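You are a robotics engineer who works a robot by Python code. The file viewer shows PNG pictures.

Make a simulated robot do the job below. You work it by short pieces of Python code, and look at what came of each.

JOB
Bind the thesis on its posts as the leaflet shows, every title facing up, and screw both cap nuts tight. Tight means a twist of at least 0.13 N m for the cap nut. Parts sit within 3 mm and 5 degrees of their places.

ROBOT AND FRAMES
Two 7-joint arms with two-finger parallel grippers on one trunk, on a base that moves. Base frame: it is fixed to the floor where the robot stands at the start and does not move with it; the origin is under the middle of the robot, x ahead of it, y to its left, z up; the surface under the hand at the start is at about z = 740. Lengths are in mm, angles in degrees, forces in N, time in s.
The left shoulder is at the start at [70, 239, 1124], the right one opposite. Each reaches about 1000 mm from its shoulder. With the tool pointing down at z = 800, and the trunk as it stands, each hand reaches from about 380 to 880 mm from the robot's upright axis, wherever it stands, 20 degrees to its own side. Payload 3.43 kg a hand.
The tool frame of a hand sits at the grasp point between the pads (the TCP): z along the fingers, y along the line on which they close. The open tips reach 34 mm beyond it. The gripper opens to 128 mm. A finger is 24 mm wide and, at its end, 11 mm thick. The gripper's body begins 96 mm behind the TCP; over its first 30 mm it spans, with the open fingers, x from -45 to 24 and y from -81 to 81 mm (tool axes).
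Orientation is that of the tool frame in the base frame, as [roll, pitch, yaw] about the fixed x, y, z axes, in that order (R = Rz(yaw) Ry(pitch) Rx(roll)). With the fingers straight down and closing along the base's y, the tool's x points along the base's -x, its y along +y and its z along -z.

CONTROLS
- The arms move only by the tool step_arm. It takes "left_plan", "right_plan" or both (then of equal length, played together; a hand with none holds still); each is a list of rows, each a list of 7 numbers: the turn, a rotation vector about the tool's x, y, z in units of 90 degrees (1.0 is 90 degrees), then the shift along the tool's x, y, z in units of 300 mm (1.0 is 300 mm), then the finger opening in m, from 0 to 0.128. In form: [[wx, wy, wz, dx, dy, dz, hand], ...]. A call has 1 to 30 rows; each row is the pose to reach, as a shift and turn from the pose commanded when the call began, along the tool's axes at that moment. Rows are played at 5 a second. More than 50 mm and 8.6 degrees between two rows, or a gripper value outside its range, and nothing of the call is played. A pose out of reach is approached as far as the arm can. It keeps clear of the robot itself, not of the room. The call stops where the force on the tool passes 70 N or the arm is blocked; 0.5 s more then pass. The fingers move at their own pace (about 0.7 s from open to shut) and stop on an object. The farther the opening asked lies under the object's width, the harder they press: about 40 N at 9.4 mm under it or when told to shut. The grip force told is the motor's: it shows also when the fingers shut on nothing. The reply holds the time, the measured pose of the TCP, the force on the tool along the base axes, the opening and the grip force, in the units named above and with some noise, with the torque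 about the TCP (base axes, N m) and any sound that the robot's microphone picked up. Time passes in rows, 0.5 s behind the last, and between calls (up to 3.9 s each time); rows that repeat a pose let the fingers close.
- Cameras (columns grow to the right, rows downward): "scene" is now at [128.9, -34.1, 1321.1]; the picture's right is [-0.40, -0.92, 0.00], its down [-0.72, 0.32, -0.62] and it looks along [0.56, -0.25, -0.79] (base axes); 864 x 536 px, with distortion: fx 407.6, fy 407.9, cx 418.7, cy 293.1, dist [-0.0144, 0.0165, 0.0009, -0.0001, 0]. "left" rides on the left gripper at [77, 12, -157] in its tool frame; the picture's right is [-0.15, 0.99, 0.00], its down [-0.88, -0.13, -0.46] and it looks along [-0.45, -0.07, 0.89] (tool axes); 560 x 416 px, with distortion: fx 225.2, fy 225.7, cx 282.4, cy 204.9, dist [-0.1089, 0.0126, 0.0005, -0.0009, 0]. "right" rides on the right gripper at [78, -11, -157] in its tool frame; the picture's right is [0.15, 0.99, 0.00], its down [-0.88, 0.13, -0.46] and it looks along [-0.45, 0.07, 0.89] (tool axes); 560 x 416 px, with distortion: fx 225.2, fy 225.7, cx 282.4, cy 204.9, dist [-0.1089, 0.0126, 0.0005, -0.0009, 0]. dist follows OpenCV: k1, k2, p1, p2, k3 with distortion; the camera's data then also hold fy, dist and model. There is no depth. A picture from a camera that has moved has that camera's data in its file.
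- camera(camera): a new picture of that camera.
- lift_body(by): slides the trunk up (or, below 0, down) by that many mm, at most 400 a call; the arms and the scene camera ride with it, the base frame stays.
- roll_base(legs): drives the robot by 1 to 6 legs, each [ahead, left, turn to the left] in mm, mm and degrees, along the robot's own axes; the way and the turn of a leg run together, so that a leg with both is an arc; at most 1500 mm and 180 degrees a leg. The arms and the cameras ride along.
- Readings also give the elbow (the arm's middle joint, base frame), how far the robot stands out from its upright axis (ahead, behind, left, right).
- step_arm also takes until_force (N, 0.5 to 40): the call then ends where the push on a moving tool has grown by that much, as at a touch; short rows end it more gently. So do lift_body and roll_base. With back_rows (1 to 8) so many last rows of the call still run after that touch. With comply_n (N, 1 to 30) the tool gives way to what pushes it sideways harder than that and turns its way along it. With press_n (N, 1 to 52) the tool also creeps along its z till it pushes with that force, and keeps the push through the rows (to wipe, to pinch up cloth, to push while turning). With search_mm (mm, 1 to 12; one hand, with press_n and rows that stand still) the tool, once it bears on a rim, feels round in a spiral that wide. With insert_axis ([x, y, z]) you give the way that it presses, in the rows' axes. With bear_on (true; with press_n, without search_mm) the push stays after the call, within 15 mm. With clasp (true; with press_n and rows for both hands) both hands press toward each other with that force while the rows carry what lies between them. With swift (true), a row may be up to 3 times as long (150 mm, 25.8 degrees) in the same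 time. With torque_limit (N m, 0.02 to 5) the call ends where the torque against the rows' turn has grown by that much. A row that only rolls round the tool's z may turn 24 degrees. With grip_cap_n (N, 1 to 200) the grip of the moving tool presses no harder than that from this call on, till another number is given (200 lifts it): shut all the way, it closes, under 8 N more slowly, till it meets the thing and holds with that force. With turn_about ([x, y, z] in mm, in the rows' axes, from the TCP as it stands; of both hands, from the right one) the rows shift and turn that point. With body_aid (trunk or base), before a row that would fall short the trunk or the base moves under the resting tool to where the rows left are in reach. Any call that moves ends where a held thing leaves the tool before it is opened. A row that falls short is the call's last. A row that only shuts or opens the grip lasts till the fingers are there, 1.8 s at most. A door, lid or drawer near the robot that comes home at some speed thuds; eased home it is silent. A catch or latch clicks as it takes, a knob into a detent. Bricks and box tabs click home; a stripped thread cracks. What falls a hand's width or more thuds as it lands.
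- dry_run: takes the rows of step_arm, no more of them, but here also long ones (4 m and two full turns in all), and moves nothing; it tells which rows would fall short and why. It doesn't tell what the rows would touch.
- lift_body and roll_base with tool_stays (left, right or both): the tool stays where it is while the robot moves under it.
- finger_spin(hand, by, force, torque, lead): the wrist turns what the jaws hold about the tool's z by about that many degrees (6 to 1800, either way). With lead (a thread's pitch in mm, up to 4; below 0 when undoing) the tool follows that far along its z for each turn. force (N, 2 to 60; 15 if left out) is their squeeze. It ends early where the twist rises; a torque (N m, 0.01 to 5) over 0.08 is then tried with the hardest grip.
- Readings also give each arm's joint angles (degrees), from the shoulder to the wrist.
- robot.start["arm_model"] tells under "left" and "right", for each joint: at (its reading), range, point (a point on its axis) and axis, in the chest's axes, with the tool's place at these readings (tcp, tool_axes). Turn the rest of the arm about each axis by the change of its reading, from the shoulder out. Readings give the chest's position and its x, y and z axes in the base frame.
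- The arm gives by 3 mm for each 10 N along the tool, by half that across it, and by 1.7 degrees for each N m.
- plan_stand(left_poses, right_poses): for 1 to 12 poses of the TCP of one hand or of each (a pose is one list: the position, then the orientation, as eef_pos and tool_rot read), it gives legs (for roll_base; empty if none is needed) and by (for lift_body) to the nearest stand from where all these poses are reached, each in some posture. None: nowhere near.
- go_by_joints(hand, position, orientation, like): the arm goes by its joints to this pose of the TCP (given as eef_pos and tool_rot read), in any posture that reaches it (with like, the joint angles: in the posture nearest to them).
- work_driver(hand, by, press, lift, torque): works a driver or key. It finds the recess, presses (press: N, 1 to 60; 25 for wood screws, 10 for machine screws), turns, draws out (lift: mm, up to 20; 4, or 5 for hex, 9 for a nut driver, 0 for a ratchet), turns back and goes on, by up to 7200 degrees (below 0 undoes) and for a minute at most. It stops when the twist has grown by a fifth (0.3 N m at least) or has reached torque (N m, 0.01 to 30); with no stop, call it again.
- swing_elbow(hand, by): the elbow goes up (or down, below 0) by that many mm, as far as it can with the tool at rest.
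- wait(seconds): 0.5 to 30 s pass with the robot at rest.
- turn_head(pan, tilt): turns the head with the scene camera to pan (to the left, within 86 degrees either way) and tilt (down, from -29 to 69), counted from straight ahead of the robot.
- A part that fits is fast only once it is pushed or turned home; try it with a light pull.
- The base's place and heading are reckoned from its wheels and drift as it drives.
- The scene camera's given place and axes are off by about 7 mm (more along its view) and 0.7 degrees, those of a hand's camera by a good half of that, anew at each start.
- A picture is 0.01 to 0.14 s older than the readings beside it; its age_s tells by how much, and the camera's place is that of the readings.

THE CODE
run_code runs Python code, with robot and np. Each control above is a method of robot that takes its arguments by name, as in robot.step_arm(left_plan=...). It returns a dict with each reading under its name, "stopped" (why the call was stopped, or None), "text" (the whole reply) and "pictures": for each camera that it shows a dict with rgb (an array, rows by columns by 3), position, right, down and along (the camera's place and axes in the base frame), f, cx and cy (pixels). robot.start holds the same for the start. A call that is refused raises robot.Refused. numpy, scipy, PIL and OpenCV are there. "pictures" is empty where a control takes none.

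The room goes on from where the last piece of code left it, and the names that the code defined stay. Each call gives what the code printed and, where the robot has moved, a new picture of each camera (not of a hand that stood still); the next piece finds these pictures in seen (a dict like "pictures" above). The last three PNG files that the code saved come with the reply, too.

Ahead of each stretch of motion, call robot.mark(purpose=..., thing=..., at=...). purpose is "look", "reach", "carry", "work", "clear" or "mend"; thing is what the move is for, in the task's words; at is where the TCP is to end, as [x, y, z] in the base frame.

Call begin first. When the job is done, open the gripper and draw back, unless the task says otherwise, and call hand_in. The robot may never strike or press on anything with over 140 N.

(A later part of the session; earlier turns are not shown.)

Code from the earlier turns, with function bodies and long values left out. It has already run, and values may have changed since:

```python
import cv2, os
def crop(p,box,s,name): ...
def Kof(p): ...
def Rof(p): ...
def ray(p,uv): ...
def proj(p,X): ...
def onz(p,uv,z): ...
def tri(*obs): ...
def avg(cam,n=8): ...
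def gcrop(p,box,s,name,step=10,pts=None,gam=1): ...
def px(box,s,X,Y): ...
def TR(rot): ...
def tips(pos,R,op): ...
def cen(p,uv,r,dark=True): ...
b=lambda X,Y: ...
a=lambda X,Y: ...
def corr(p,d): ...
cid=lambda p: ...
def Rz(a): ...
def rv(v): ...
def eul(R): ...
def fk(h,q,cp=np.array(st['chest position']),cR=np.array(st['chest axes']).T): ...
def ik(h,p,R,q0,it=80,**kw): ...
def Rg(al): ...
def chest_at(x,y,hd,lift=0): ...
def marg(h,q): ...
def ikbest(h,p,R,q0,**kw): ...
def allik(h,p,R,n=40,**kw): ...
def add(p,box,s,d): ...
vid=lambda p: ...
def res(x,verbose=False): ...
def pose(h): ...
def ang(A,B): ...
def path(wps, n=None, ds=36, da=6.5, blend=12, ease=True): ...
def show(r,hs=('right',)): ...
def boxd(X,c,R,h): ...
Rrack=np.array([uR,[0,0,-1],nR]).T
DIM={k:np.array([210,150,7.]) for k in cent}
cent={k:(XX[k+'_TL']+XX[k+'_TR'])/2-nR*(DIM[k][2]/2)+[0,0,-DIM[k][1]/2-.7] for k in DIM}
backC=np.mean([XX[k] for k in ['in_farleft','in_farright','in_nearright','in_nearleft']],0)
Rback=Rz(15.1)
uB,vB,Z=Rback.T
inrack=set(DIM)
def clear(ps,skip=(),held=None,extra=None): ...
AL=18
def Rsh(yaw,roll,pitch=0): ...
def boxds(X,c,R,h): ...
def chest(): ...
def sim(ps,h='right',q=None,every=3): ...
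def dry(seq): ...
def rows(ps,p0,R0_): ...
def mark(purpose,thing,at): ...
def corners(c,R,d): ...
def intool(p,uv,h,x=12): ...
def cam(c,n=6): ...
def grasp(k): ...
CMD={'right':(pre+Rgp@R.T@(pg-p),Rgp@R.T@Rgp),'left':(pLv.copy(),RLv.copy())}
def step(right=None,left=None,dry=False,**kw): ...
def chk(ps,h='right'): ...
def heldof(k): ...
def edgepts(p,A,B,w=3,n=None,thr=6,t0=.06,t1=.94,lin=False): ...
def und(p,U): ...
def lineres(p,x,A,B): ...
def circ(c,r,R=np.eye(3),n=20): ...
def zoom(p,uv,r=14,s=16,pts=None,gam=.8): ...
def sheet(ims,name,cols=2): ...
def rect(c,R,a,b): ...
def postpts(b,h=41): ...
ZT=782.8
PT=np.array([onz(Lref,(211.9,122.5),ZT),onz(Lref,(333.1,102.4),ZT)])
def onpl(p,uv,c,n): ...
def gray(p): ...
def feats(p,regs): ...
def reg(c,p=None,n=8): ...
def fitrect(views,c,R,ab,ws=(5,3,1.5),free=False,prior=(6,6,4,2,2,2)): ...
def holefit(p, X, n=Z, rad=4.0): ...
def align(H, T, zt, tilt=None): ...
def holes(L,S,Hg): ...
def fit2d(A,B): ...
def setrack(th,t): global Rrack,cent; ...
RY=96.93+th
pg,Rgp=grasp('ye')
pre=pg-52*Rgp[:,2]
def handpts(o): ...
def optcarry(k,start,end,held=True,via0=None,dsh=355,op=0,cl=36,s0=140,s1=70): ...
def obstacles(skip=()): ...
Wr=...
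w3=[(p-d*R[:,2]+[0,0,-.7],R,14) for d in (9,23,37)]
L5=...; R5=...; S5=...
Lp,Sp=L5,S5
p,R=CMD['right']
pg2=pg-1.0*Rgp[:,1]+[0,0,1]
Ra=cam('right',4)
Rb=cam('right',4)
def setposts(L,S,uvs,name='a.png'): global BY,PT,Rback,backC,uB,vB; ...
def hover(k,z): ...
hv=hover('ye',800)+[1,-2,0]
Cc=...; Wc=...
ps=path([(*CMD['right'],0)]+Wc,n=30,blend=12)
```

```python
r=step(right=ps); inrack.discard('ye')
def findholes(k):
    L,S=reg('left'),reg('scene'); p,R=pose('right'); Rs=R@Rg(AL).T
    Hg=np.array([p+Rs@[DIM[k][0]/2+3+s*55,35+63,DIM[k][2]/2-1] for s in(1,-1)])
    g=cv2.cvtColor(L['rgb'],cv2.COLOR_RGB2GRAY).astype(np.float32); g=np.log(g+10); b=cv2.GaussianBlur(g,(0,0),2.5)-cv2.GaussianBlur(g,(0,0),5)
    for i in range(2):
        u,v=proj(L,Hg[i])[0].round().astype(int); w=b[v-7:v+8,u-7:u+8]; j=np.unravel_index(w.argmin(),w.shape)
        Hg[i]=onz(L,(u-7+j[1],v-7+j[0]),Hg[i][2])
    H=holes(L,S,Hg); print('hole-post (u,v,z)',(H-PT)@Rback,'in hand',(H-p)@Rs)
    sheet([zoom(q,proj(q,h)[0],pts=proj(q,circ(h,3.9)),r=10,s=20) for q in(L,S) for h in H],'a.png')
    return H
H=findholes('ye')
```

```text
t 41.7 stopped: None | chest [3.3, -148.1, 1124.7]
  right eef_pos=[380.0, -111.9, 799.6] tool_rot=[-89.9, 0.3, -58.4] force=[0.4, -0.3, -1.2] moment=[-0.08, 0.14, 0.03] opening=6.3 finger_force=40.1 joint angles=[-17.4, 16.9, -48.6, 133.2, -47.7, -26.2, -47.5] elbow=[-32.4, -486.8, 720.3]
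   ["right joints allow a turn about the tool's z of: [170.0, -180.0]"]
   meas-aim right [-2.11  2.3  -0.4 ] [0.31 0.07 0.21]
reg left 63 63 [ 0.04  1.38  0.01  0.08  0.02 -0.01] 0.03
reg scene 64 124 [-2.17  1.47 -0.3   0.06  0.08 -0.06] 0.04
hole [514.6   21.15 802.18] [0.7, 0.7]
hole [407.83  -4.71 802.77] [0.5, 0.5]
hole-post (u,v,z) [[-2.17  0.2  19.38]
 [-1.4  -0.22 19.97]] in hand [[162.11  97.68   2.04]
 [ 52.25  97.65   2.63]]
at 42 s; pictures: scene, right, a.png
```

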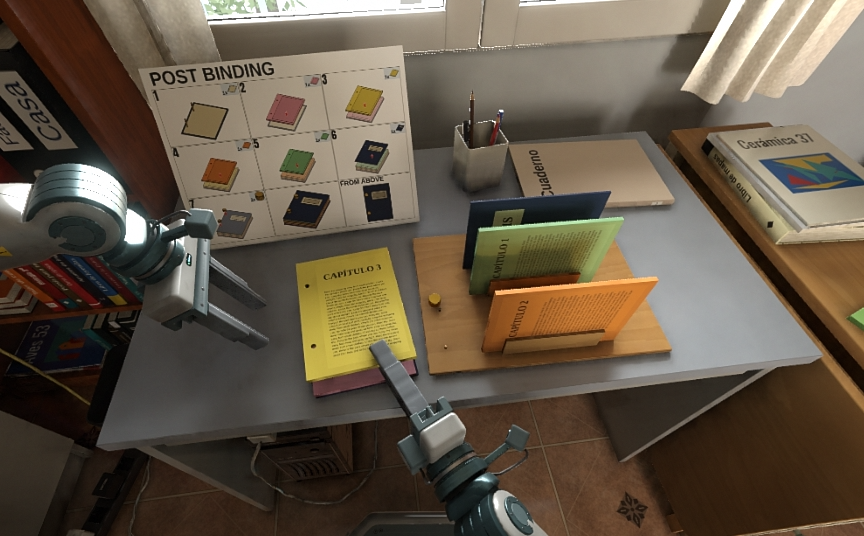

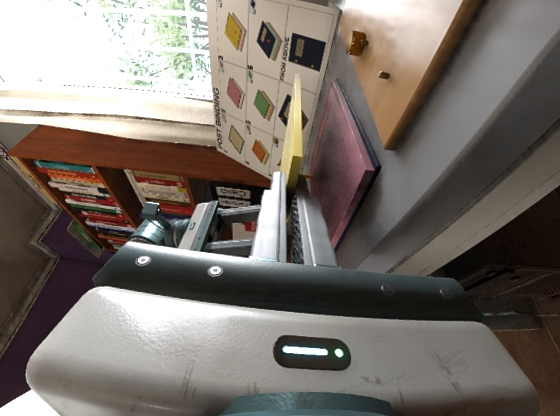

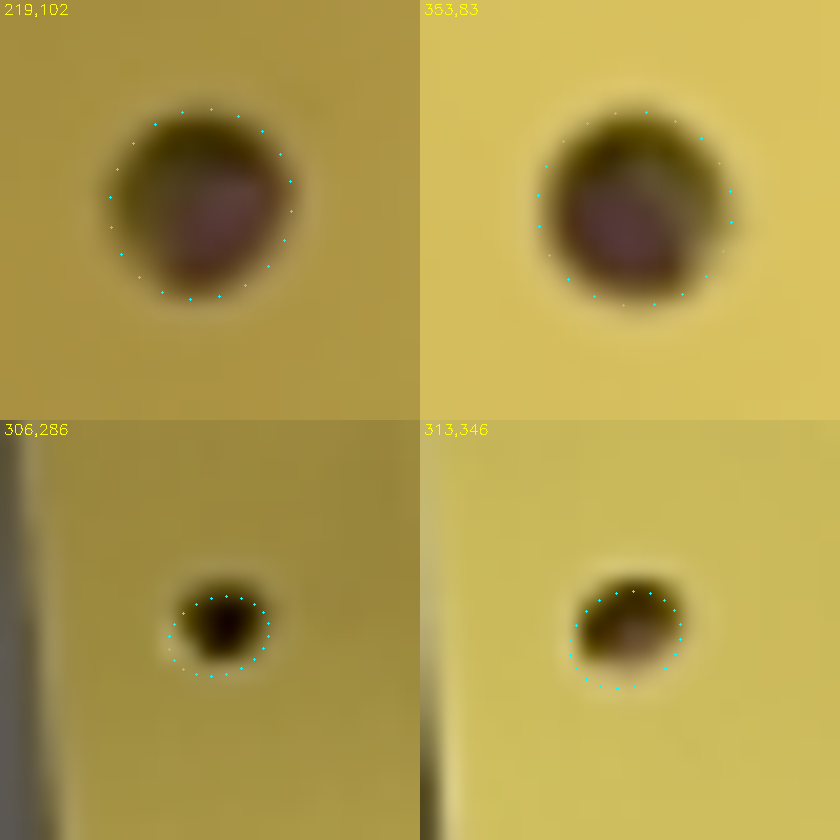

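```python
def thread(H,ztop,th=6.35,tilt=None):
    z1=ZT+th+2.6
    p1,R1_=align(H,PT+.2*vB,z1,tilt); D=z1-ztop
    zs=[z for z in (0,1.5,3.5,6,9.5,13.5,17.5,21.5) if z<D-1]+[D]
    ps=[(p1+[0,0,3.5],R1_,0)]+[(p1-[0,0,z],R1_,0) for z in zs]; print(clear(ps))
    r=step(right=ps,until_force=4); look()
    return r
def look():
    global L5,S5,R5
    L5,S5,R5=reg('left'),reg('scene'),cam('right')
    sheet([zoom(p,proj(p,t-[0,0,6])[0],pts=proj(p,circ(t,2.5,n=10)),r=16,s=13) for p in(L5,S5) for t in PT],'a.png')
    gcrop(R5,(240,70,400,280),4,'b.png',step=20)
r=thread(H,770.2)
```

```text
shift [  1.69   0.62 -10.72] yaw -0.22 far-up -0.31 span 109.86
{'bl': 218, 'gr': 181, 'or': 113, 'table': 11, 'rack': 106, 'leaflet': 255, 'cup': 357, 'board': 36, 'side': 498}
t 44.9 stopped: None | chest [3.2, -147.8, 1124.7]
  right eef_pos=[381.4, -111.2, 767.3] tool_rot=[-90.0, -0.2, -58.7] force=[0.2, 0.3, -2.1] moment=[-0.1, 0.23, 0.09] opening=6.3 finger_force=40.2 joint angles=[-20.7, 14.9, -44.5, 128.1, -52.3, -19.0, -44.0] elbow=[-55.3, -478.1, 724.6]
   ["right joints allow a turn about the tool's z of: [200.0, -160.0]"]
   meas-aim right [-1.93  2.08 -0.43] [-0.17 -0.1   0.13]
reg left 62 63 [ 0.16  1.65  0.01  0.09  0.01 -0.01] 0.03
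reg scene 64 124 [-2.53  1.59 -0.37  0.07  0.09 -0.07] 0.04
at 45 s; pictures: scene, right, a.png, b.png
```

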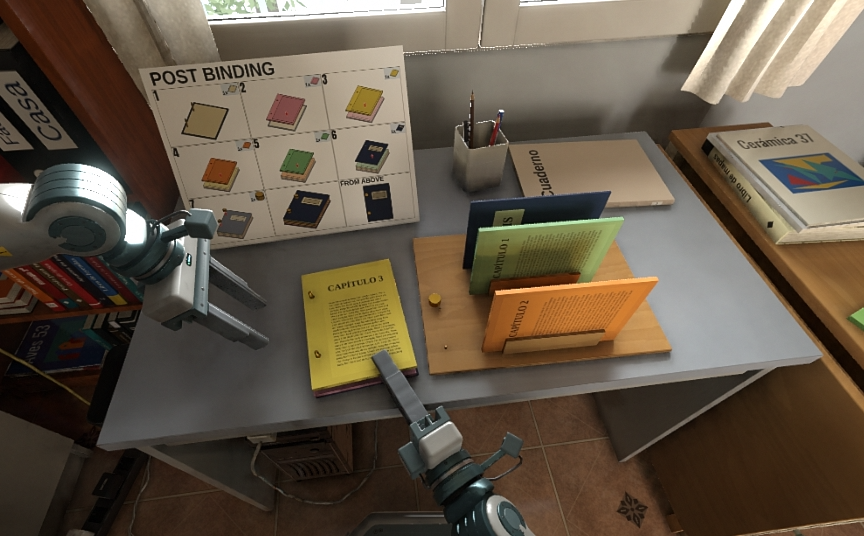

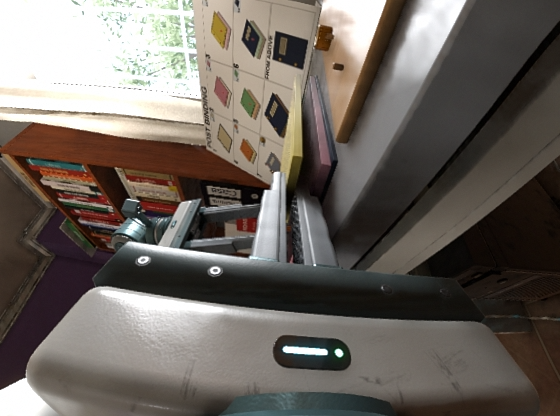

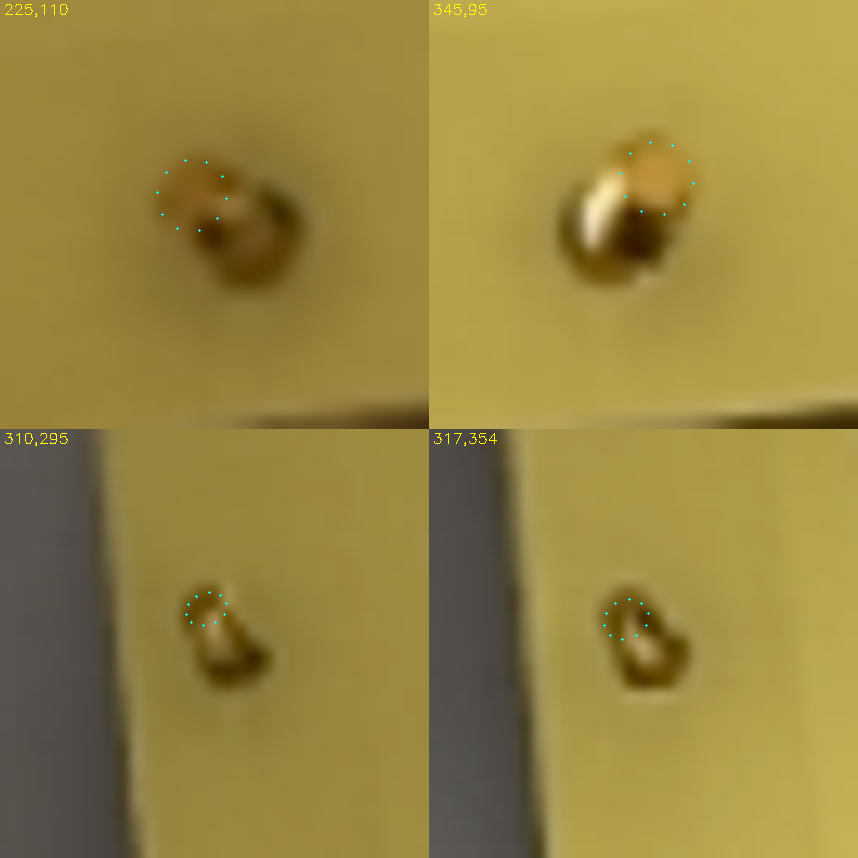

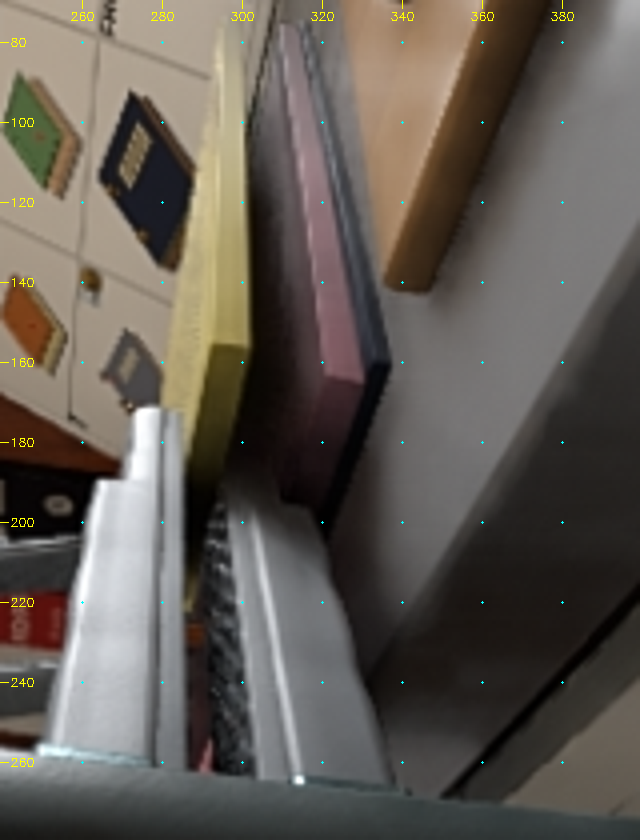

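```python
def release_rows(th=6.35,o=14):
    p,R=CMD['right']; d=-uB+.1*vB; d/=np.linalg.norm(d); up=Z*((o-th)/2-.3)
    return [(p+up,R,o),(p+up+1*d,R,o)]+[(p+up+s*d,R,o) for s in (6,17,33,52)]
def to_next(k,via0):
    global pg,Rgp,pre
    pg,Rgp=grasp(k); pg=pg+[0,0,1]; pre=pg-52*Rgp[:,2]
    w=release_rows(); out=w[-1][0]+[-10,-18,24]
    Wr,Cr=optcarry(k,np.r_[pre,RY,-90],np.r_[out,BY+2,0],held=False,op=32,via0=via0,dsh=340,cl=40); print(Cr[::3])
    ps=w+path([w[-1]]+[(a,b,14 if i<2 else 32) for i,(a,b,_) in enumerate(Wr[::-1])],n=23,blend=10)
    print(chk(ps),clear(ps),clear(ps[9:-2])); step(right=ps,dry=True); sim(ps); return ps
ps=to_next('or',[[420,-560,900,RY,-80],[330,-430,900,70,-30],[320,-250,850,35,0]])
```

```text
len 479.0 {'bl': 138.0, 'gr': 81.0, 'or': 20.0, 'table': 28.0, 'rack': 70.0, 'leaflet': 321.0, 'cup': 301.0, 'board': 39.0, 'side': 71.0, 'posts': 117.0, 'lf': 183.0, 'lb': 210.0, 'lc': 225.0} 337.0
[[ 457.17 -512.97  874.74   95.7   -90.  ]
 [ 409.63 -530.14  865.69   87.91  -77.21]
 [ 378.19 -514.24  856.2    80.7   -64.64]
 [ 357.5  -475.76  846.56   74.14  -51.99]
 [ 343.5  -423.46  836.99   68.02  -39.32]
 [ 333.42 -364.32  827.69   61.81  -26.98]
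 [ 325.76 -303.6   818.8    54.71  -15.69]
 [ 320.34 -244.8   810.4    45.59   -6.47]
 [ 318.23 -189.67  802.55   33.06   -0.67]
 [ 321.8  -138.23  795.25   15.39    0.  ]]
(29, np.float64(29.9), np.float64(6.4)) {'bl': 138, 'gr': 81, 'or': 20, 'table': 7, 'rack': 70, 'leaflet': 255, 'cup': 301, 'board': 36, 'side': 71} {'bl': 160, 'gr': 105, 'or': 26, 'table': 34, 'rack': 70, 'leaflet': 333, 'cup': 325, 'board': 39, 'side': 71}
dry: every row is in reach
0 [ 383. -113.  771.] [-20.  15. -45. 128. -51. -20. -44.] 0.1 [ -51. -477.  723.]
3 [ 366. -116.  771.] [-23.  15. -44. 129. -53. -18. -44.] 0.0 [ -72. -476.  730.]
6 [ 328. -127.  780.] [-29.  17. -43. 133. -57. -16. -43.] 0.0 [-113. -487.  750.]
9 [ 319. -178.  801.] [-20.  38. -45. 139. -42. -12. -39.] 0.1 [ -29. -632.  788.]
12 [ 321. -252.  811.] [-16.  58. -37. 137. -35.   8. -33.] 0.0 [  29. -738.  883.]
15 [ 330. -340.  824.] [-22.  69. -19. 131. -31.  30. -40.] 0.0 [  36. -782.  962.]
18 [ 344. -423.  837.] [-32.  75.  -1. 122. -27.  47. -56.] 0.0 [  39. -800. 1018.]
21 [ 364. -492.  850.] [-33.  77.   8. 112. -29.  63. -69.] 0.0 [  45. -804. 1029.]
24 [ 399. -528.  863.] [-13.  75.  -3. 103. -33.  75. -80.] 0.0 [  77. -799. 1010.]
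27 [ 450. -517.  874.] [ 10.  66. -13.  96. -42.  85. -85.] 0.0 [ 134. -773.  952.]
28 [ 457. -513.  875.] [ 13.  64. -13.  95. -43.  86. -86.] 0.0 [ 143. -769.  946.]
at 45 s; pictures: scene
```

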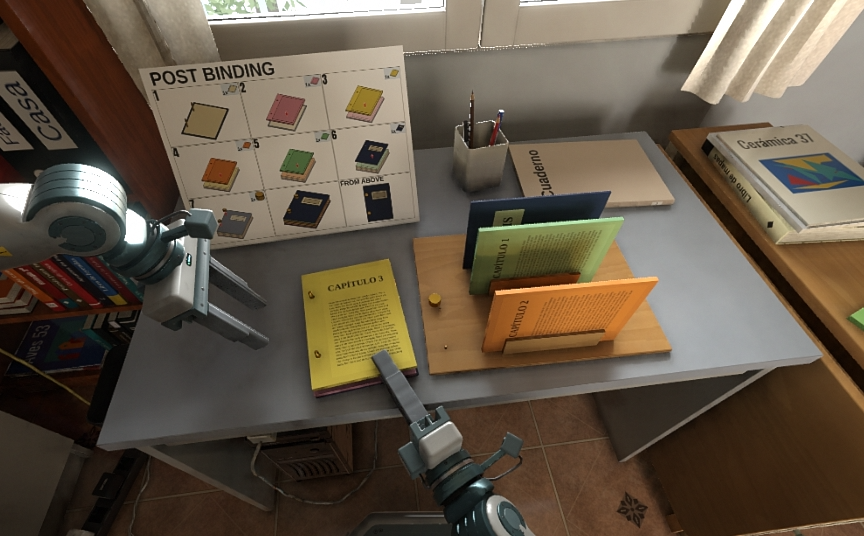

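```python
def after_reach():
    global Lp,Sp,R5
    Lp,Sp,R5=reg('left'),reg('scene'),cam('right')
    sheet([zoom(Lp,proj(Lp,t)[0],pts=proj(Lp,circ(t,2.5,n=10)),r=20,s=14) for t in PT],'a.png')
    gcrop(R5,(240,60,360,250),6,'b.png')
mark('clear','yellow chapter 3',ps[5][0]); r=step(right=ps[:6])
```

```text
t 47.2 stopped: None | chest [2.3, -146.8, 1125.3]
  right eef_pos=[329.9, -120.2, 771.3] tool_rot=[-90.1, -0.2, -58.7] force=[0.2, 0.4, -0.5] moment=[0.01, 0.0, -0.03] opening=14.2 finger_force=0.1 joint angles=[-30.3, 14.0, -42.6, 131.2, -58.7, -13.9, -43.4] elbow=[-121.2, -470.5, 751.1]
   ["right joints allow a turn about the tool's z of: [230.0, -160.0]"]
   meas-aim right [-1.9   0.03  0.05] [-0.22 -0.02  0.13]
at 47 s; pictures: scene, right
```

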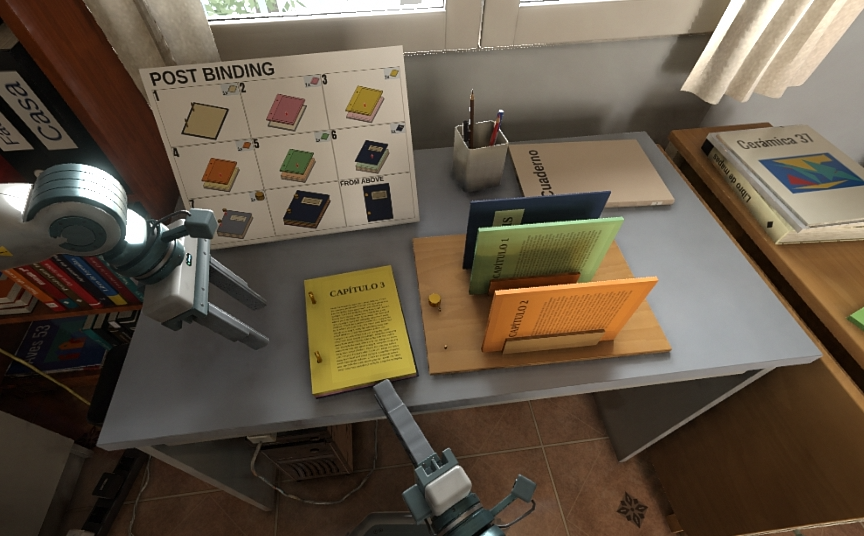

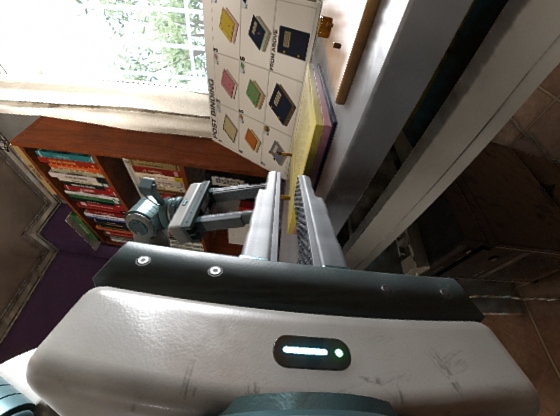

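```python
mark('reach','orange chapter 2',pg); r=step(right=ps[6:]); after_reach()
```

```text
t 53.1 stopped: None | chest [3.5, -150.1, 1124.6]
  right eef_pos=[456.0, -512.6, 876.6] tool_rot=[179.4, -71.9, 96.5] force=[0.5, 0.0, -0.6] moment=[-0.01, -0.03, -0.03] opening=31.1 finger_force=0.1 joint angles=[11.0, 64.6, -11.6, 97.0, -43.1, 85.8, -85.4] elbow=[136.3, -770.2, 942.2]
   ["right joints allow a turn about the tool's z of: [270.0, -100.0]"]
   meas-aim right [-1.17  0.37  1.86] [-0.08 -0.2   0.23]
reg left 63 63 [ 0.36  0.25 -0.56  0.01 -0.   -0.  ] 0.03
reg scene 101 124 [-0.07  0.72  0.26  0.02  0.   -0.  ] 0.03
at 53 s; pictures: scene, right, a.png, b.png
```

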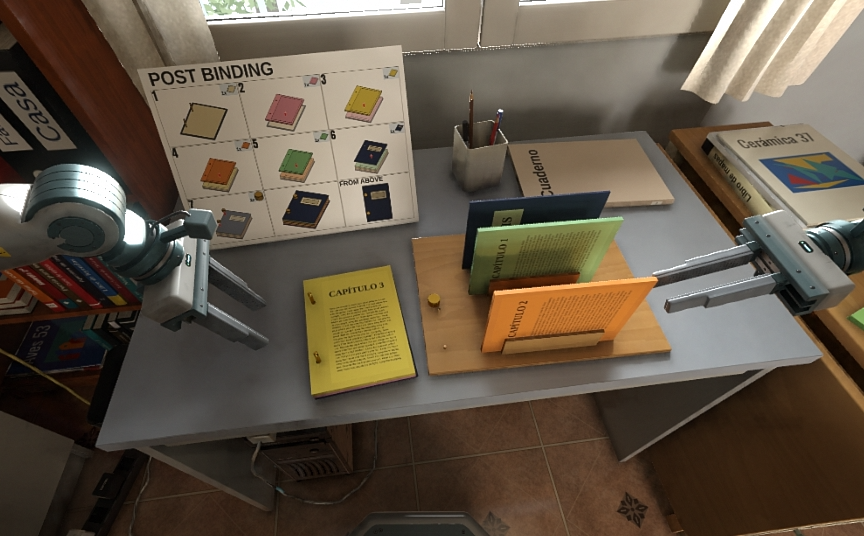

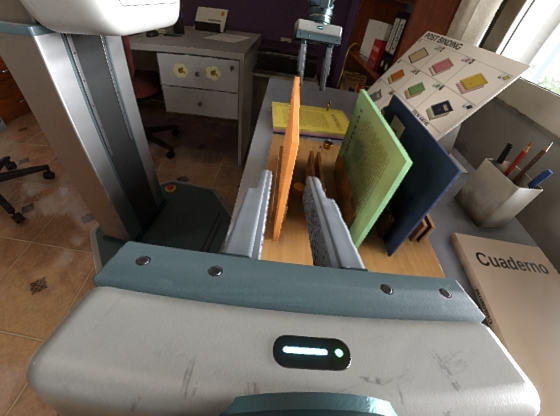

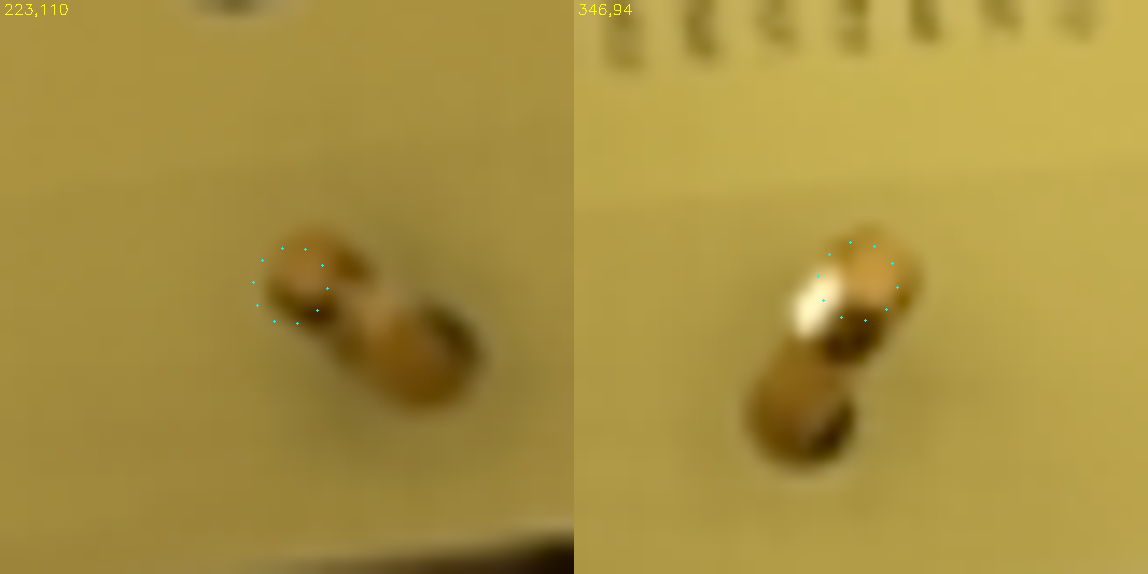

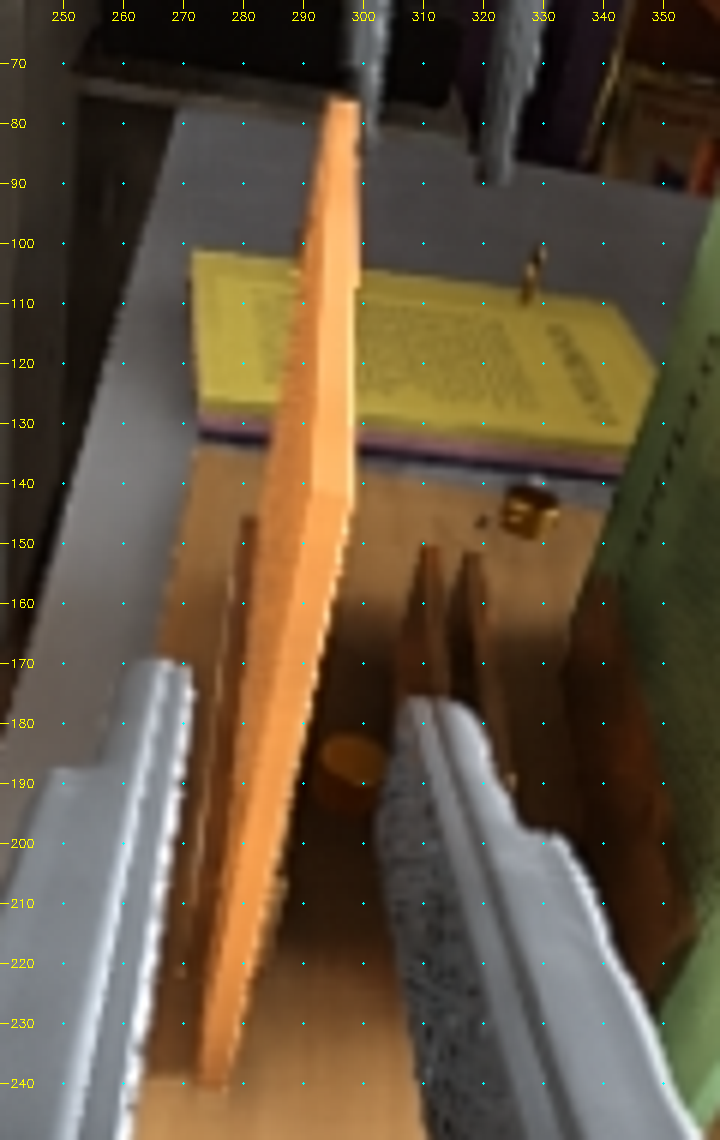

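```python
setposts(Lp,Sp,[(224.5,109.0),(346.8,93.0)],'b.png')
def pick(k,name,dy,zs=(3,10,22,36,48,54)):
    global pg2
    p,R=CMD['right']; pg2=pg+dy*Rgp[:,1]
    r=step(right=path([(p,R,32),(pg2,Rgp,22)],n=4)+[(pg2,Rgp,0)]); Ra=cam('right',4)
    assert r['right_finger_force']>35 and np.linalg.norm(r['right_force'])<6
    mark('carry',name,hover(k,775))
    r=step(right=[(pg2+[0,0,z],Rgp,0) for z in zs]); Rb=cam('right',4)
    sheet([zoom(Ra,(285,150),r=90,s=3),zoom(Rb,(285,150),r=90,s=3)],'a.png')
pick('or','orange chapter 2',.5)
hv=hover('or',799)+[2.5,-1.5,0]
Wc,Cc=optcarry('or',np.r_[CMD['right'][0],RY,-90],np.r_[hv,BY,0],cl=42,dsh=345,s0=160,s1=90,via0=[[390,-450,940,95,-70],[320,-340,900,80,-20],[350,-200,840,30,-3]]); print(Cc[::3])
ps=path(Wc,n=23,blend=0)
print(chk(ps),clear(ps,('or',),heldof('or'))); step(right=ps,dry=True); q=sim(ps)
```

```text
posts [[515.65  20.54 782.8 ]
 [408.32  -4.85 782.8 ]] 110.29027174364514 13.30985010537571 [477.02 -53.95 743.8 ]
t 55.0 stopped: None | chest [3.6, -150.1, 1124.6]
  right eef_pos=[450.7, -460.0, 858.9] tool_rot=[179.8, -71.8, 96.1] force=[0.3, 1.2, -1.2] moment=[0.01, -0.01, -0.04] opening=6.5 finger_force=40.1 joint angles=[10.7, 61.7, -13.9, 103.0, -46.8, 79.8, -82.1] elbow=[142.8, -759.8, 924.6]
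   ["right joints allow a turn about the tool's z of: [270.0, -110.0]"]
   meas-aim right [-2.06  3.71  0.23] [-0.19 -0.08  0.21]
t 57.1 stopped: None | chest [3.6, -150.1, 1124.6]
  right eef_pos=[452.3, -462.2, 913.6] tool_rot=[180.0, -71.9, 95.6] force=[-0.4, -0.5, -1.6] moment=[-0.16, 0.01, -0.01] opening=6.5 finger_force=39.7 joint angles=[13.2, 64.6, -11.8, 106.3, -43.8, 79.2, -76.7] elbow=[144.0, -772.7, 947.1]
   ["right joints allow a turn about the tool's z of: [270.0, -120.0]"]
   meas-aim right [-0.46  1.51  0.93] [-0.1  -0.01 -0.1 ]
len 418.0 {'bl': 125.0, 'gr': 86.0, 'table': 37.0, 'rack': 24.0, 'leaflet': 98.0, 'cup': 203.0, 'board': 40.0, 'side': 153.0, 'posts': 15.0, 'lf': 42.0, 'lb': 117.0, 'lc': 154.0} 343.0
[[ 452.76 -463.71  912.67   95.7   -90.  ]
 [ 424.12 -428.42  920.11   88.97  -73.53]
 [ 395.15 -394.84  912.53   82.09  -56.25]
 [ 369.58 -360.78  896.1    75.23  -39.76]
 [ 350.25 -324.76  875.75   68.31  -25.32]
 [ 339.07 -286.05  855.12   61.02  -13.76]
 [ 337.06 -244.6   836.63   52.81   -5.56]
 [ 344.32 -201.12  821.39   42.85   -0.8 ]
 [ 360.03 -157.    809.31   30.12    0.82]
 [ 382.47 -114.38  799.     13.31    0.  ]]
(23, np.float64(27.3), np.float64(6.5)) {'bl': 129, 'gr': 86, 'table': 37, 'rack': 61, 'leaflet': 260, 'cup': 291, 'board': 43, 'side': 155, 's_bl': 121, 's_gr': 100, 's_table': 56, 's_rack': 22, 's_leaflet': 94, 's_cup': 199, 's_board': 48, 's_side': 324, 's_left': 42}
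dry: every row is in reach
0 [ 449. -459.  914.] [ 14.  64. -13. 106. -44.  79. -75.] 0.0 [ 147. -771.  947.]
3 [ 421. -425.  920.] [  9.  69. -14. 115. -41.  68. -58.] 0.0 [ 127. -785.  972.]
6 [ 391. -389.  910.] [  4.  72. -17. 123. -39.  56. -44.] 0.0 [ 110. -793.  988.]
9 [ 364. -351.  891.] [ -2.  73. -22. 129. -37.  44. -32.] 0.0 [  96. -793.  985.]
12 [ 343. -303.  864.] [ -5.  68. -30. 134. -38.  30. -22.] 0.0 [  83. -780.  950.]
15 [ 338. -237.  834.] [ -4.  59. -44. 138. -46.   8. -14.] 0.0 [  77. -742.  882.]
18 [ 357. -165.  811.] [  0.  44. -61. 138. -51. -22. -20.] 0.1 [  89. -664.  797.]
21 [ 380. -119.  800.] [ -4.  27. -63. 134. -59. -39. -28.] 0.0 [  59. -555.  730.]
22 [ 382. -114.  799.] [ -4.  25. -63. 133. -60. -41. -29.] 0.0 [  55. -541.  724.]
at 57 s; pictures: scene, right, b.png, a.png
```

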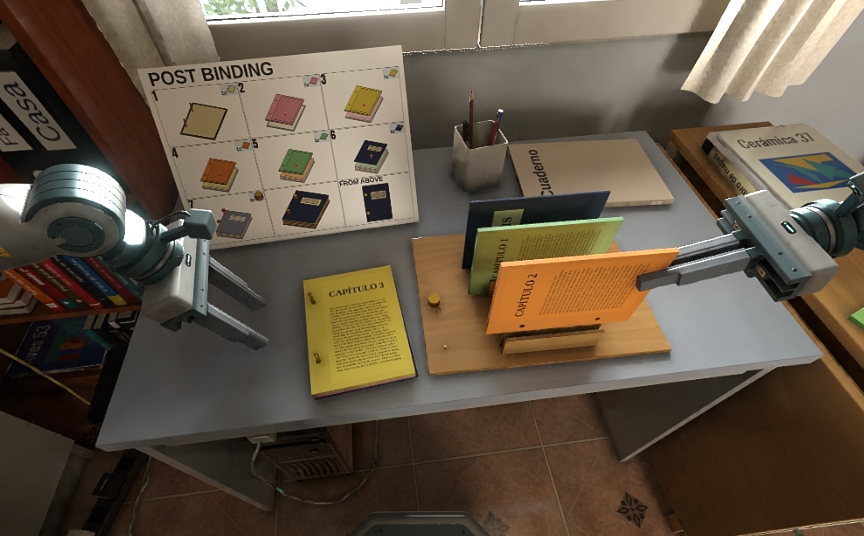

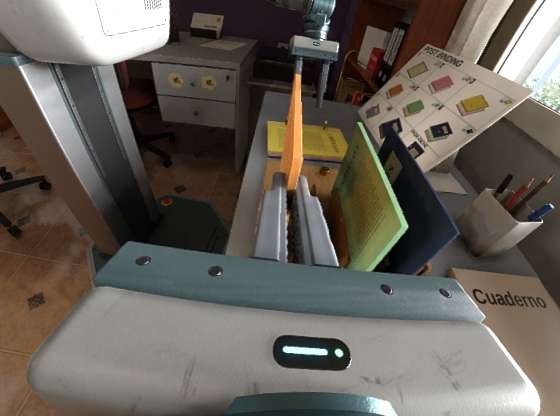

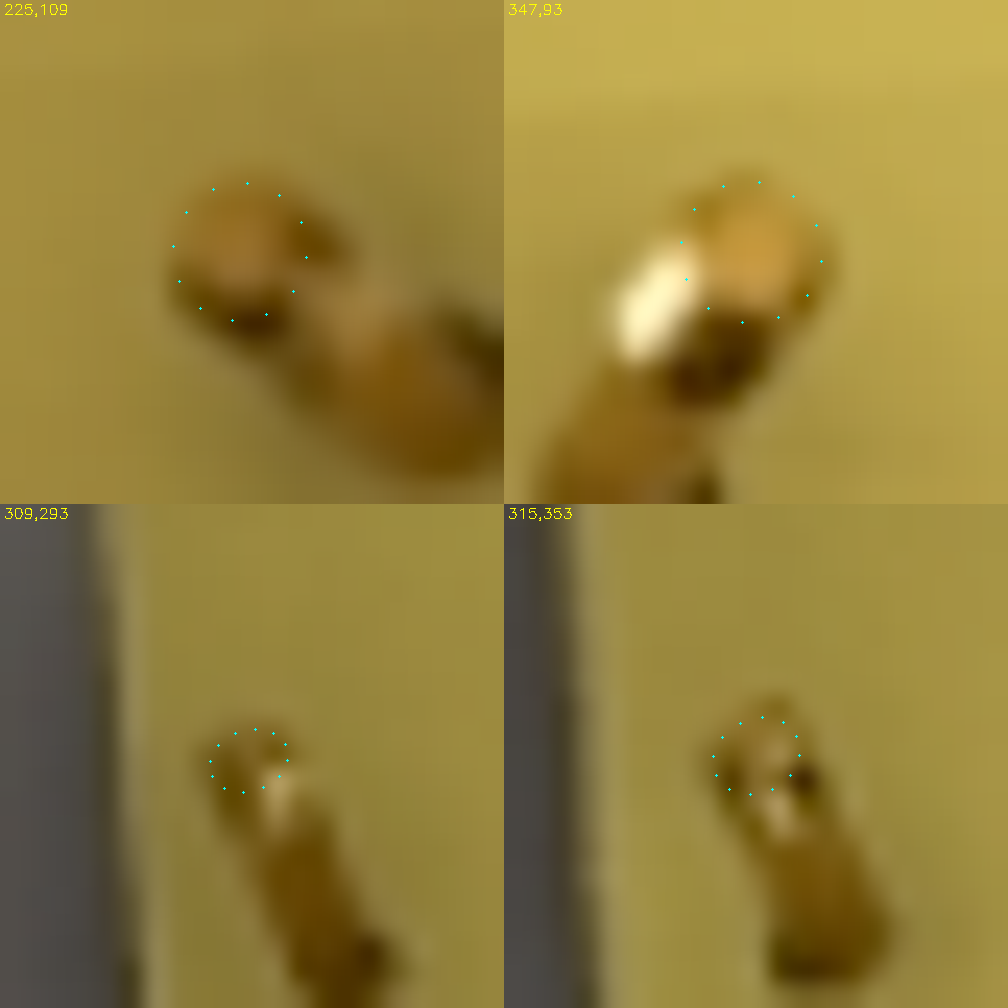

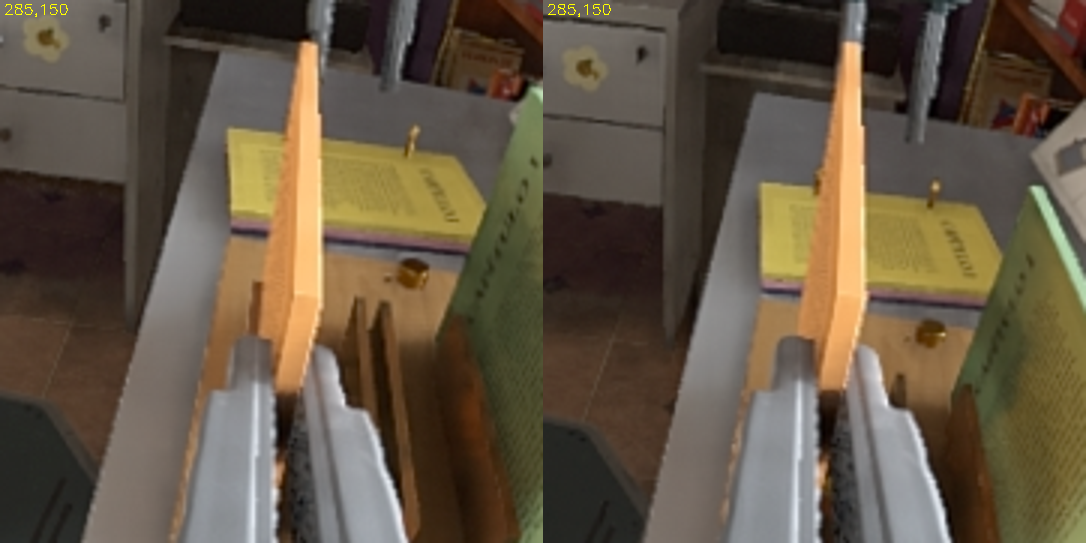

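```python
r=step(right=ps); inrack.discard('or'); H=findholes('or')
```

```text
t 62.3 stopped: None | chest [3.1, -147.0, 1123.9]
  right eef_pos=[379.3, -112.9, 799.7] tool_rot=[-90.1, 0.1, -58.6] force=[0.2, 0.9, -1.4] moment=[-0.1, 0.15, -0.03] opening=6.5 finger_force=40.2 joint angles=[-8.4, 22.8, -59.5, 133.4, -58.1, -37.0, -33.3] elbow=[28.9, -531.6, 720.1]
   ["right joints allow a turn about the tool's z of: [210.0, -160.0]"]
   meas-aim right [-3.17  1.48  0.7 ] [0.03 0.14 0.09]
reg left 63 63 [ 0.18  1.46 -0.04  0.08  0.01 -0.01] 0.03
reg scene 71 124 [-2.06  1.97  0.6   0.06  0.07 -0.05] 0.03
hole [514.    20.32 801.42] [0.6, 0.6]
hole [407.07  -4.93 801.8 ] [0.5, 0.5]
hole-post (u,v,z) [[-1.65  0.16 18.62]
 [-1.24  0.21 19.  ]] in hand [[161.9   98.38   1.97]
 [ 52.03  98.6    2.11]]
at 62 s; pictures: scene, right, a.png
```

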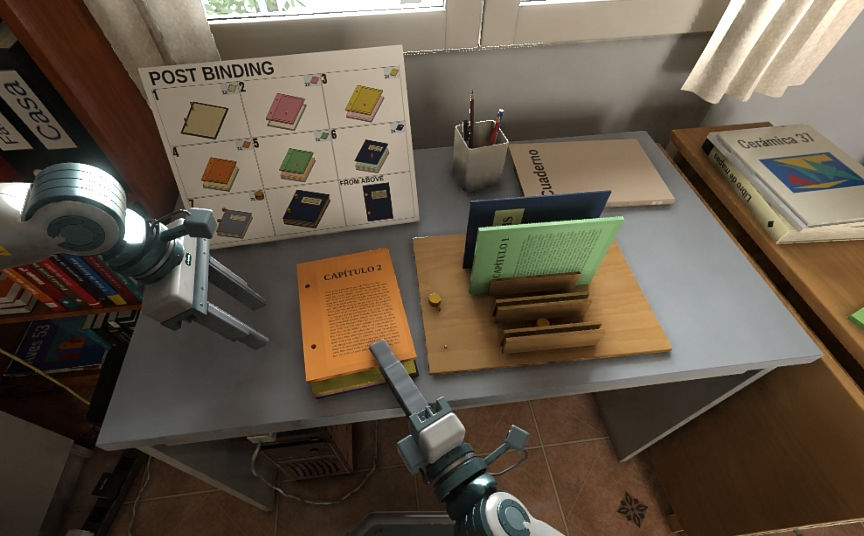

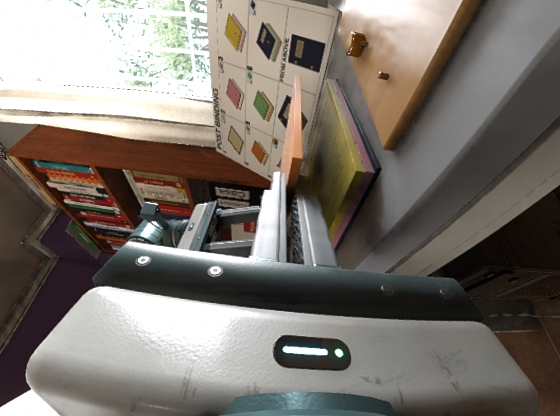

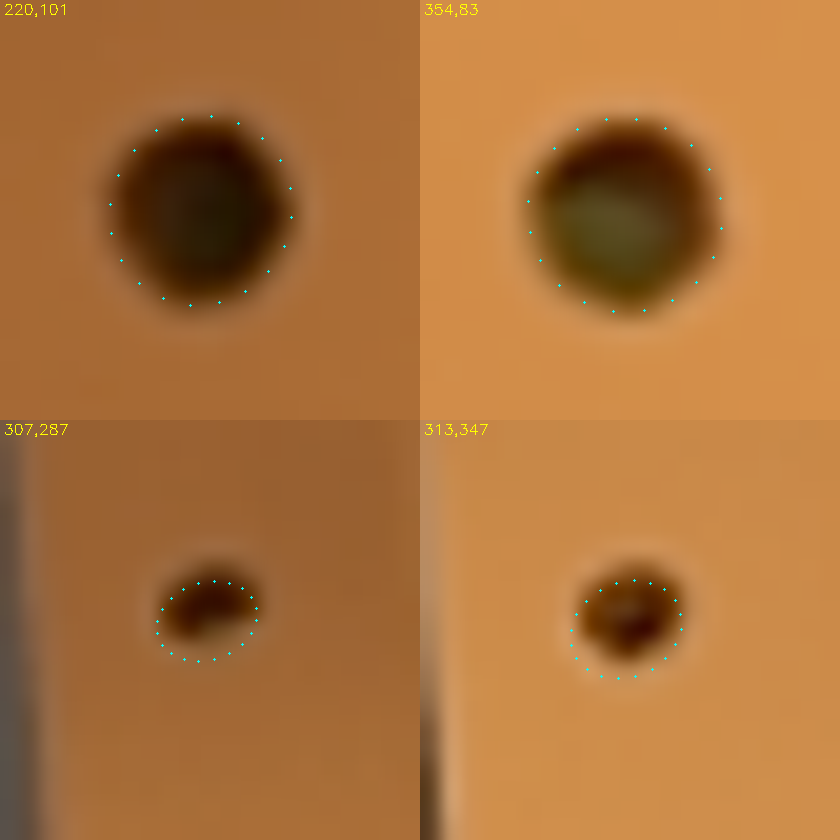

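```python
r=thread(H,776.5)
ps=to_next('gr',[[500,-560,900,RY,-80],[360,-430,900,70,-30],[330,-250,850,35,0]])
```

```text
shift [ 1.4   0.35 -9.86] yaw 0.02 far-up -0.2 span 109.87
{'bl': 217, 'gr': 180, 'table': 17, 'rack': 105, 'leaflet': 255, 'cup': 357, 'board': 36, 'side': 496}
t 64.9 stopped: None | chest [2.4, -147.6, 1124.2]
  right eef_pos=[380.9, -113.0, 774.9] tool_rot=[-90.2, 0.1, -58.8] force=[-0.8, 0.4, -1.7] moment=[-0.12, 0.18, 0.0] opening=6.5 finger_force=39.9 joint angles=[-9.8, 23.0, -58.3, 129.4, -63.4, -33.6, -27.2] elbow=[17.7, -528.2, 723.7]
   ["right joints allow a turn about the tool's z of: [250.0, -190.0]"]
   meas-aim right [-3.03  1.07  1.01] [-0.02  0.22 -0.13]
reg left 63 63 [0.11 1.69 0.   0.11 0.01 0.01] 0.03
reg scene 76 124 [-2.06  1.53 -0.11  0.06  0.07 -0.06] 0.04
len 512.0 {'bl': 30.0, 'gr': 20.0, 'table': 34.0, 'rack': 51.0, 'leaflet': 321.0, 'cup': 202.0, 'board': 39.0, 'side': 94.0, 'posts': 116.0, 'lf': 183.0, 'lb': 208.0, 'lc': 221.0} 336.0
[[ 567.11 -501.91  874.66   95.7   -90.  ]
 [ 518.12 -517.47  871.73   86.21  -77.37]
 [ 472.38 -500.74  870.65   77.24  -64.98]
 [ 431.6  -462.53  868.06   69.59  -52.36]
 [ 396.98 -411.67  861.92   63.42  -39.5 ]
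 [ 369.19 -355.01  851.56   58.24  -26.77]
 [ 348.42 -297.46  837.63   52.92  -15.  ]
 [ 334.34 -241.95  822.16   45.71   -5.44]
 [ 326.11 -189.45  808.51   34.19    0.26]
 [ 322.38 -138.94  801.41   15.31    0.  ]]
(29, np.float64(32.0), np.float64(6.5)) {'bl': 30, 'gr': 20, 'table': 13, 'rack': 52, 'leaflet': 255, 'cup': 202, 'board': 35, 'side': 94} {'bl': 51, 'gr': 25, 'table': 39, 'rack': 52, 'leaflet': 327, 'cup': 223, 'board': 40, 'side': 94}
dry: every row is in reach
0 [ 384. -114.  777.] [ -9.  23. -58. 129. -62. -34. -27.] 0.1 [  24. -530.  723.]
3 [ 367. -116.  777.] [-11.  24. -58. 130. -65. -33. -27.] 0.0 [   6. -533.  726.]
6 [ 329. -128.  786.] [-16.  26. -59. 134. -69. -33. -26.] 0.0 [ -27. -549.  740.]
9 [ 325. -175.  806.] [-10.  43. -56. 140. -59. -21. -19.] 0.1 [  27. -657.  795.]
12 [ 336. -250.  824.] [-14.  56. -35. 138. -57.   9.  -8.] 0.0 [  35. -732.  874.]
15 [ 363. -338.  848.] [-21.  62. -10. 132. -47.  32. -19.] 0.0 [  27. -762.  923.]
18 [ 401. -419.  863.] [-19.  65.   1. 121. -43.  51. -33.] 0.0 [  42. -773.  942.]
21 [ 451. -483.  870.] [ -4.  63.  -1. 106. -44.  69. -48.] 0.0 [  89. -768.  932.]
24 [ 507. -516.  871.] [ 16.  57. -10.  90. -49.  87. -64.] 0.0 [ 167. -744.  909.]
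27 [ 561. -505.  874.] [ 32.  49. -15.  77. -56.  98. -79.] 0.0 [ 247. -704.  899.]
28 [ 567. -502.  875.] [ 33.  48. -16.  76. -56.  99. -80.] 0.0 [ 256. -699.  899.]
at 65 s; pictures: scene, right, a.png, b.png
```

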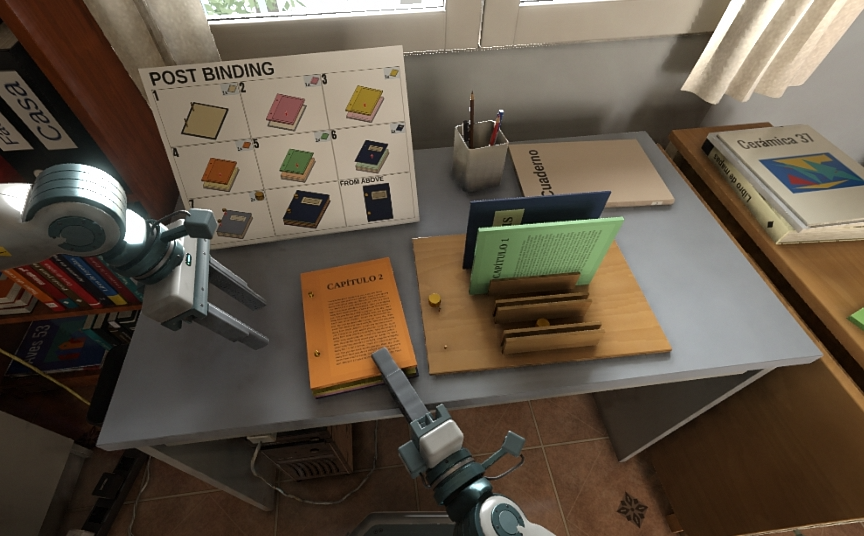

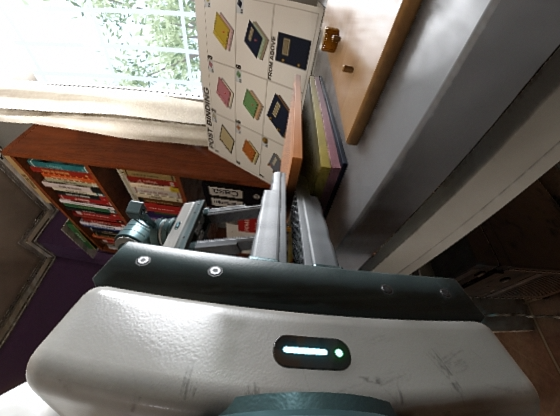

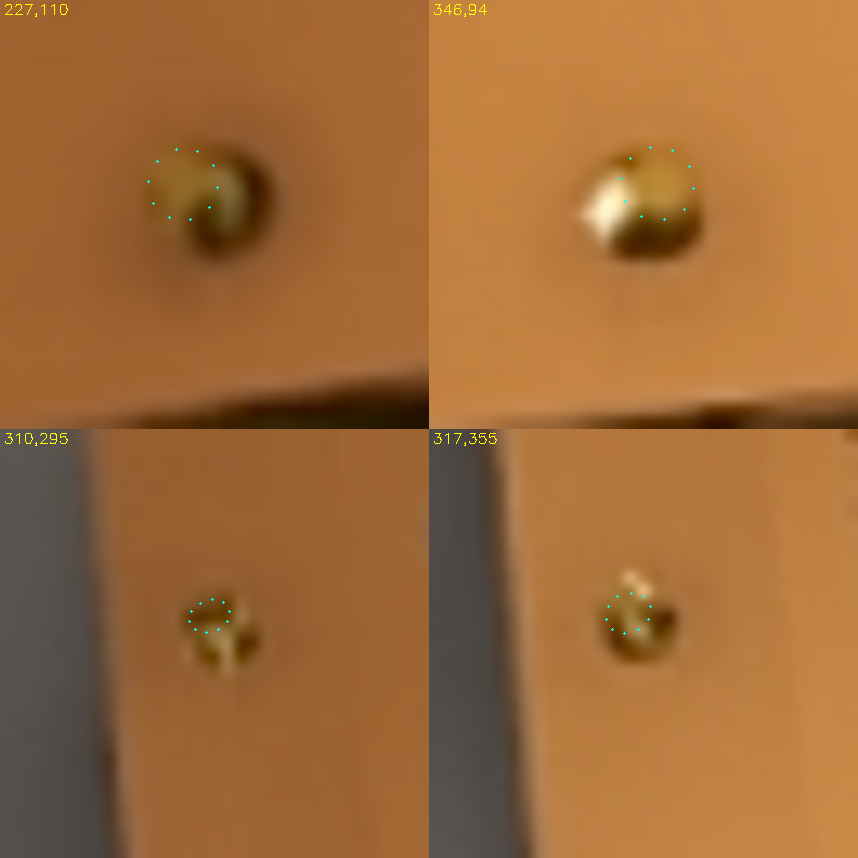

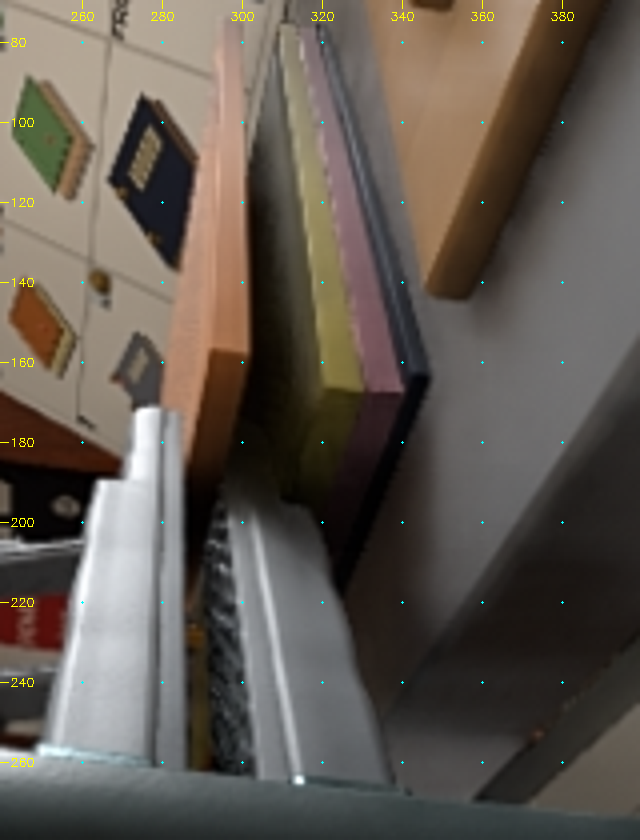

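```python
mark('clear','orange chapter 2',ps[5][0]); r=step(right=ps[:6])
assert not r['stopped'] and np.linalg.norm(r['right_force'])<3
mark('reach','green chapter 1',pg); r=step(right=ps[6:]); after_reach()
```

```text
t 66.8 stopped: None | chest [2.1, -147.6, 1124.2]
  right eef_pos=[330.1, -119.3, 778.6] tool_rot=[-89.8, -0.2, -58.6] force=[0.6, -0.3, -0.3] moment=[0.02, -0.01, 0.0] opening=14.0 finger_force=0.2 joint angles=[-17.5, 24.1, -58.6, 132.2, -72.4, -31.9, -24.5] elbow=[-34.6, -536.5, 737.9]
   ["right joints allow a turn about the tool's z of: [300.0, -160.0]"]
   meas-aim right [-2.28  1.64  1.19] [-0.07 -0.27  0.07]
t 72.3 stopped: None | chest [4.7, -148.6, 1124.0]
  right eef_pos=[564.3, -500.9, 874.0] tool_rot=[179.2, -72.3, 96.6] force=[0.3, 0.4, 0.1] moment=[-0.04, 0.01, -0.01] opening=30.3 finger_force=0.1 joint angles=[32.1, 49.1, -16.0, 78.1, -55.4, 97.8, -80.1] elbow=[249.5, -704.7, 899.3]
   ["right joints allow a turn about the tool's z of: [270.0, -100.0]"]
   meas-aim right [-2.81  1.01 -0.66] [ 0.32 -0.21  0.14]
reg left 63 63 [ 0.26  0.46 -0.46  0.02  0.   -0.01] 0.02
reg scene 76 124 [-0.27  0.33  0.88 -0.01  0.01 -0.01] 0.02
at 72 s; pictures: scene, right, a.png, b.png
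```

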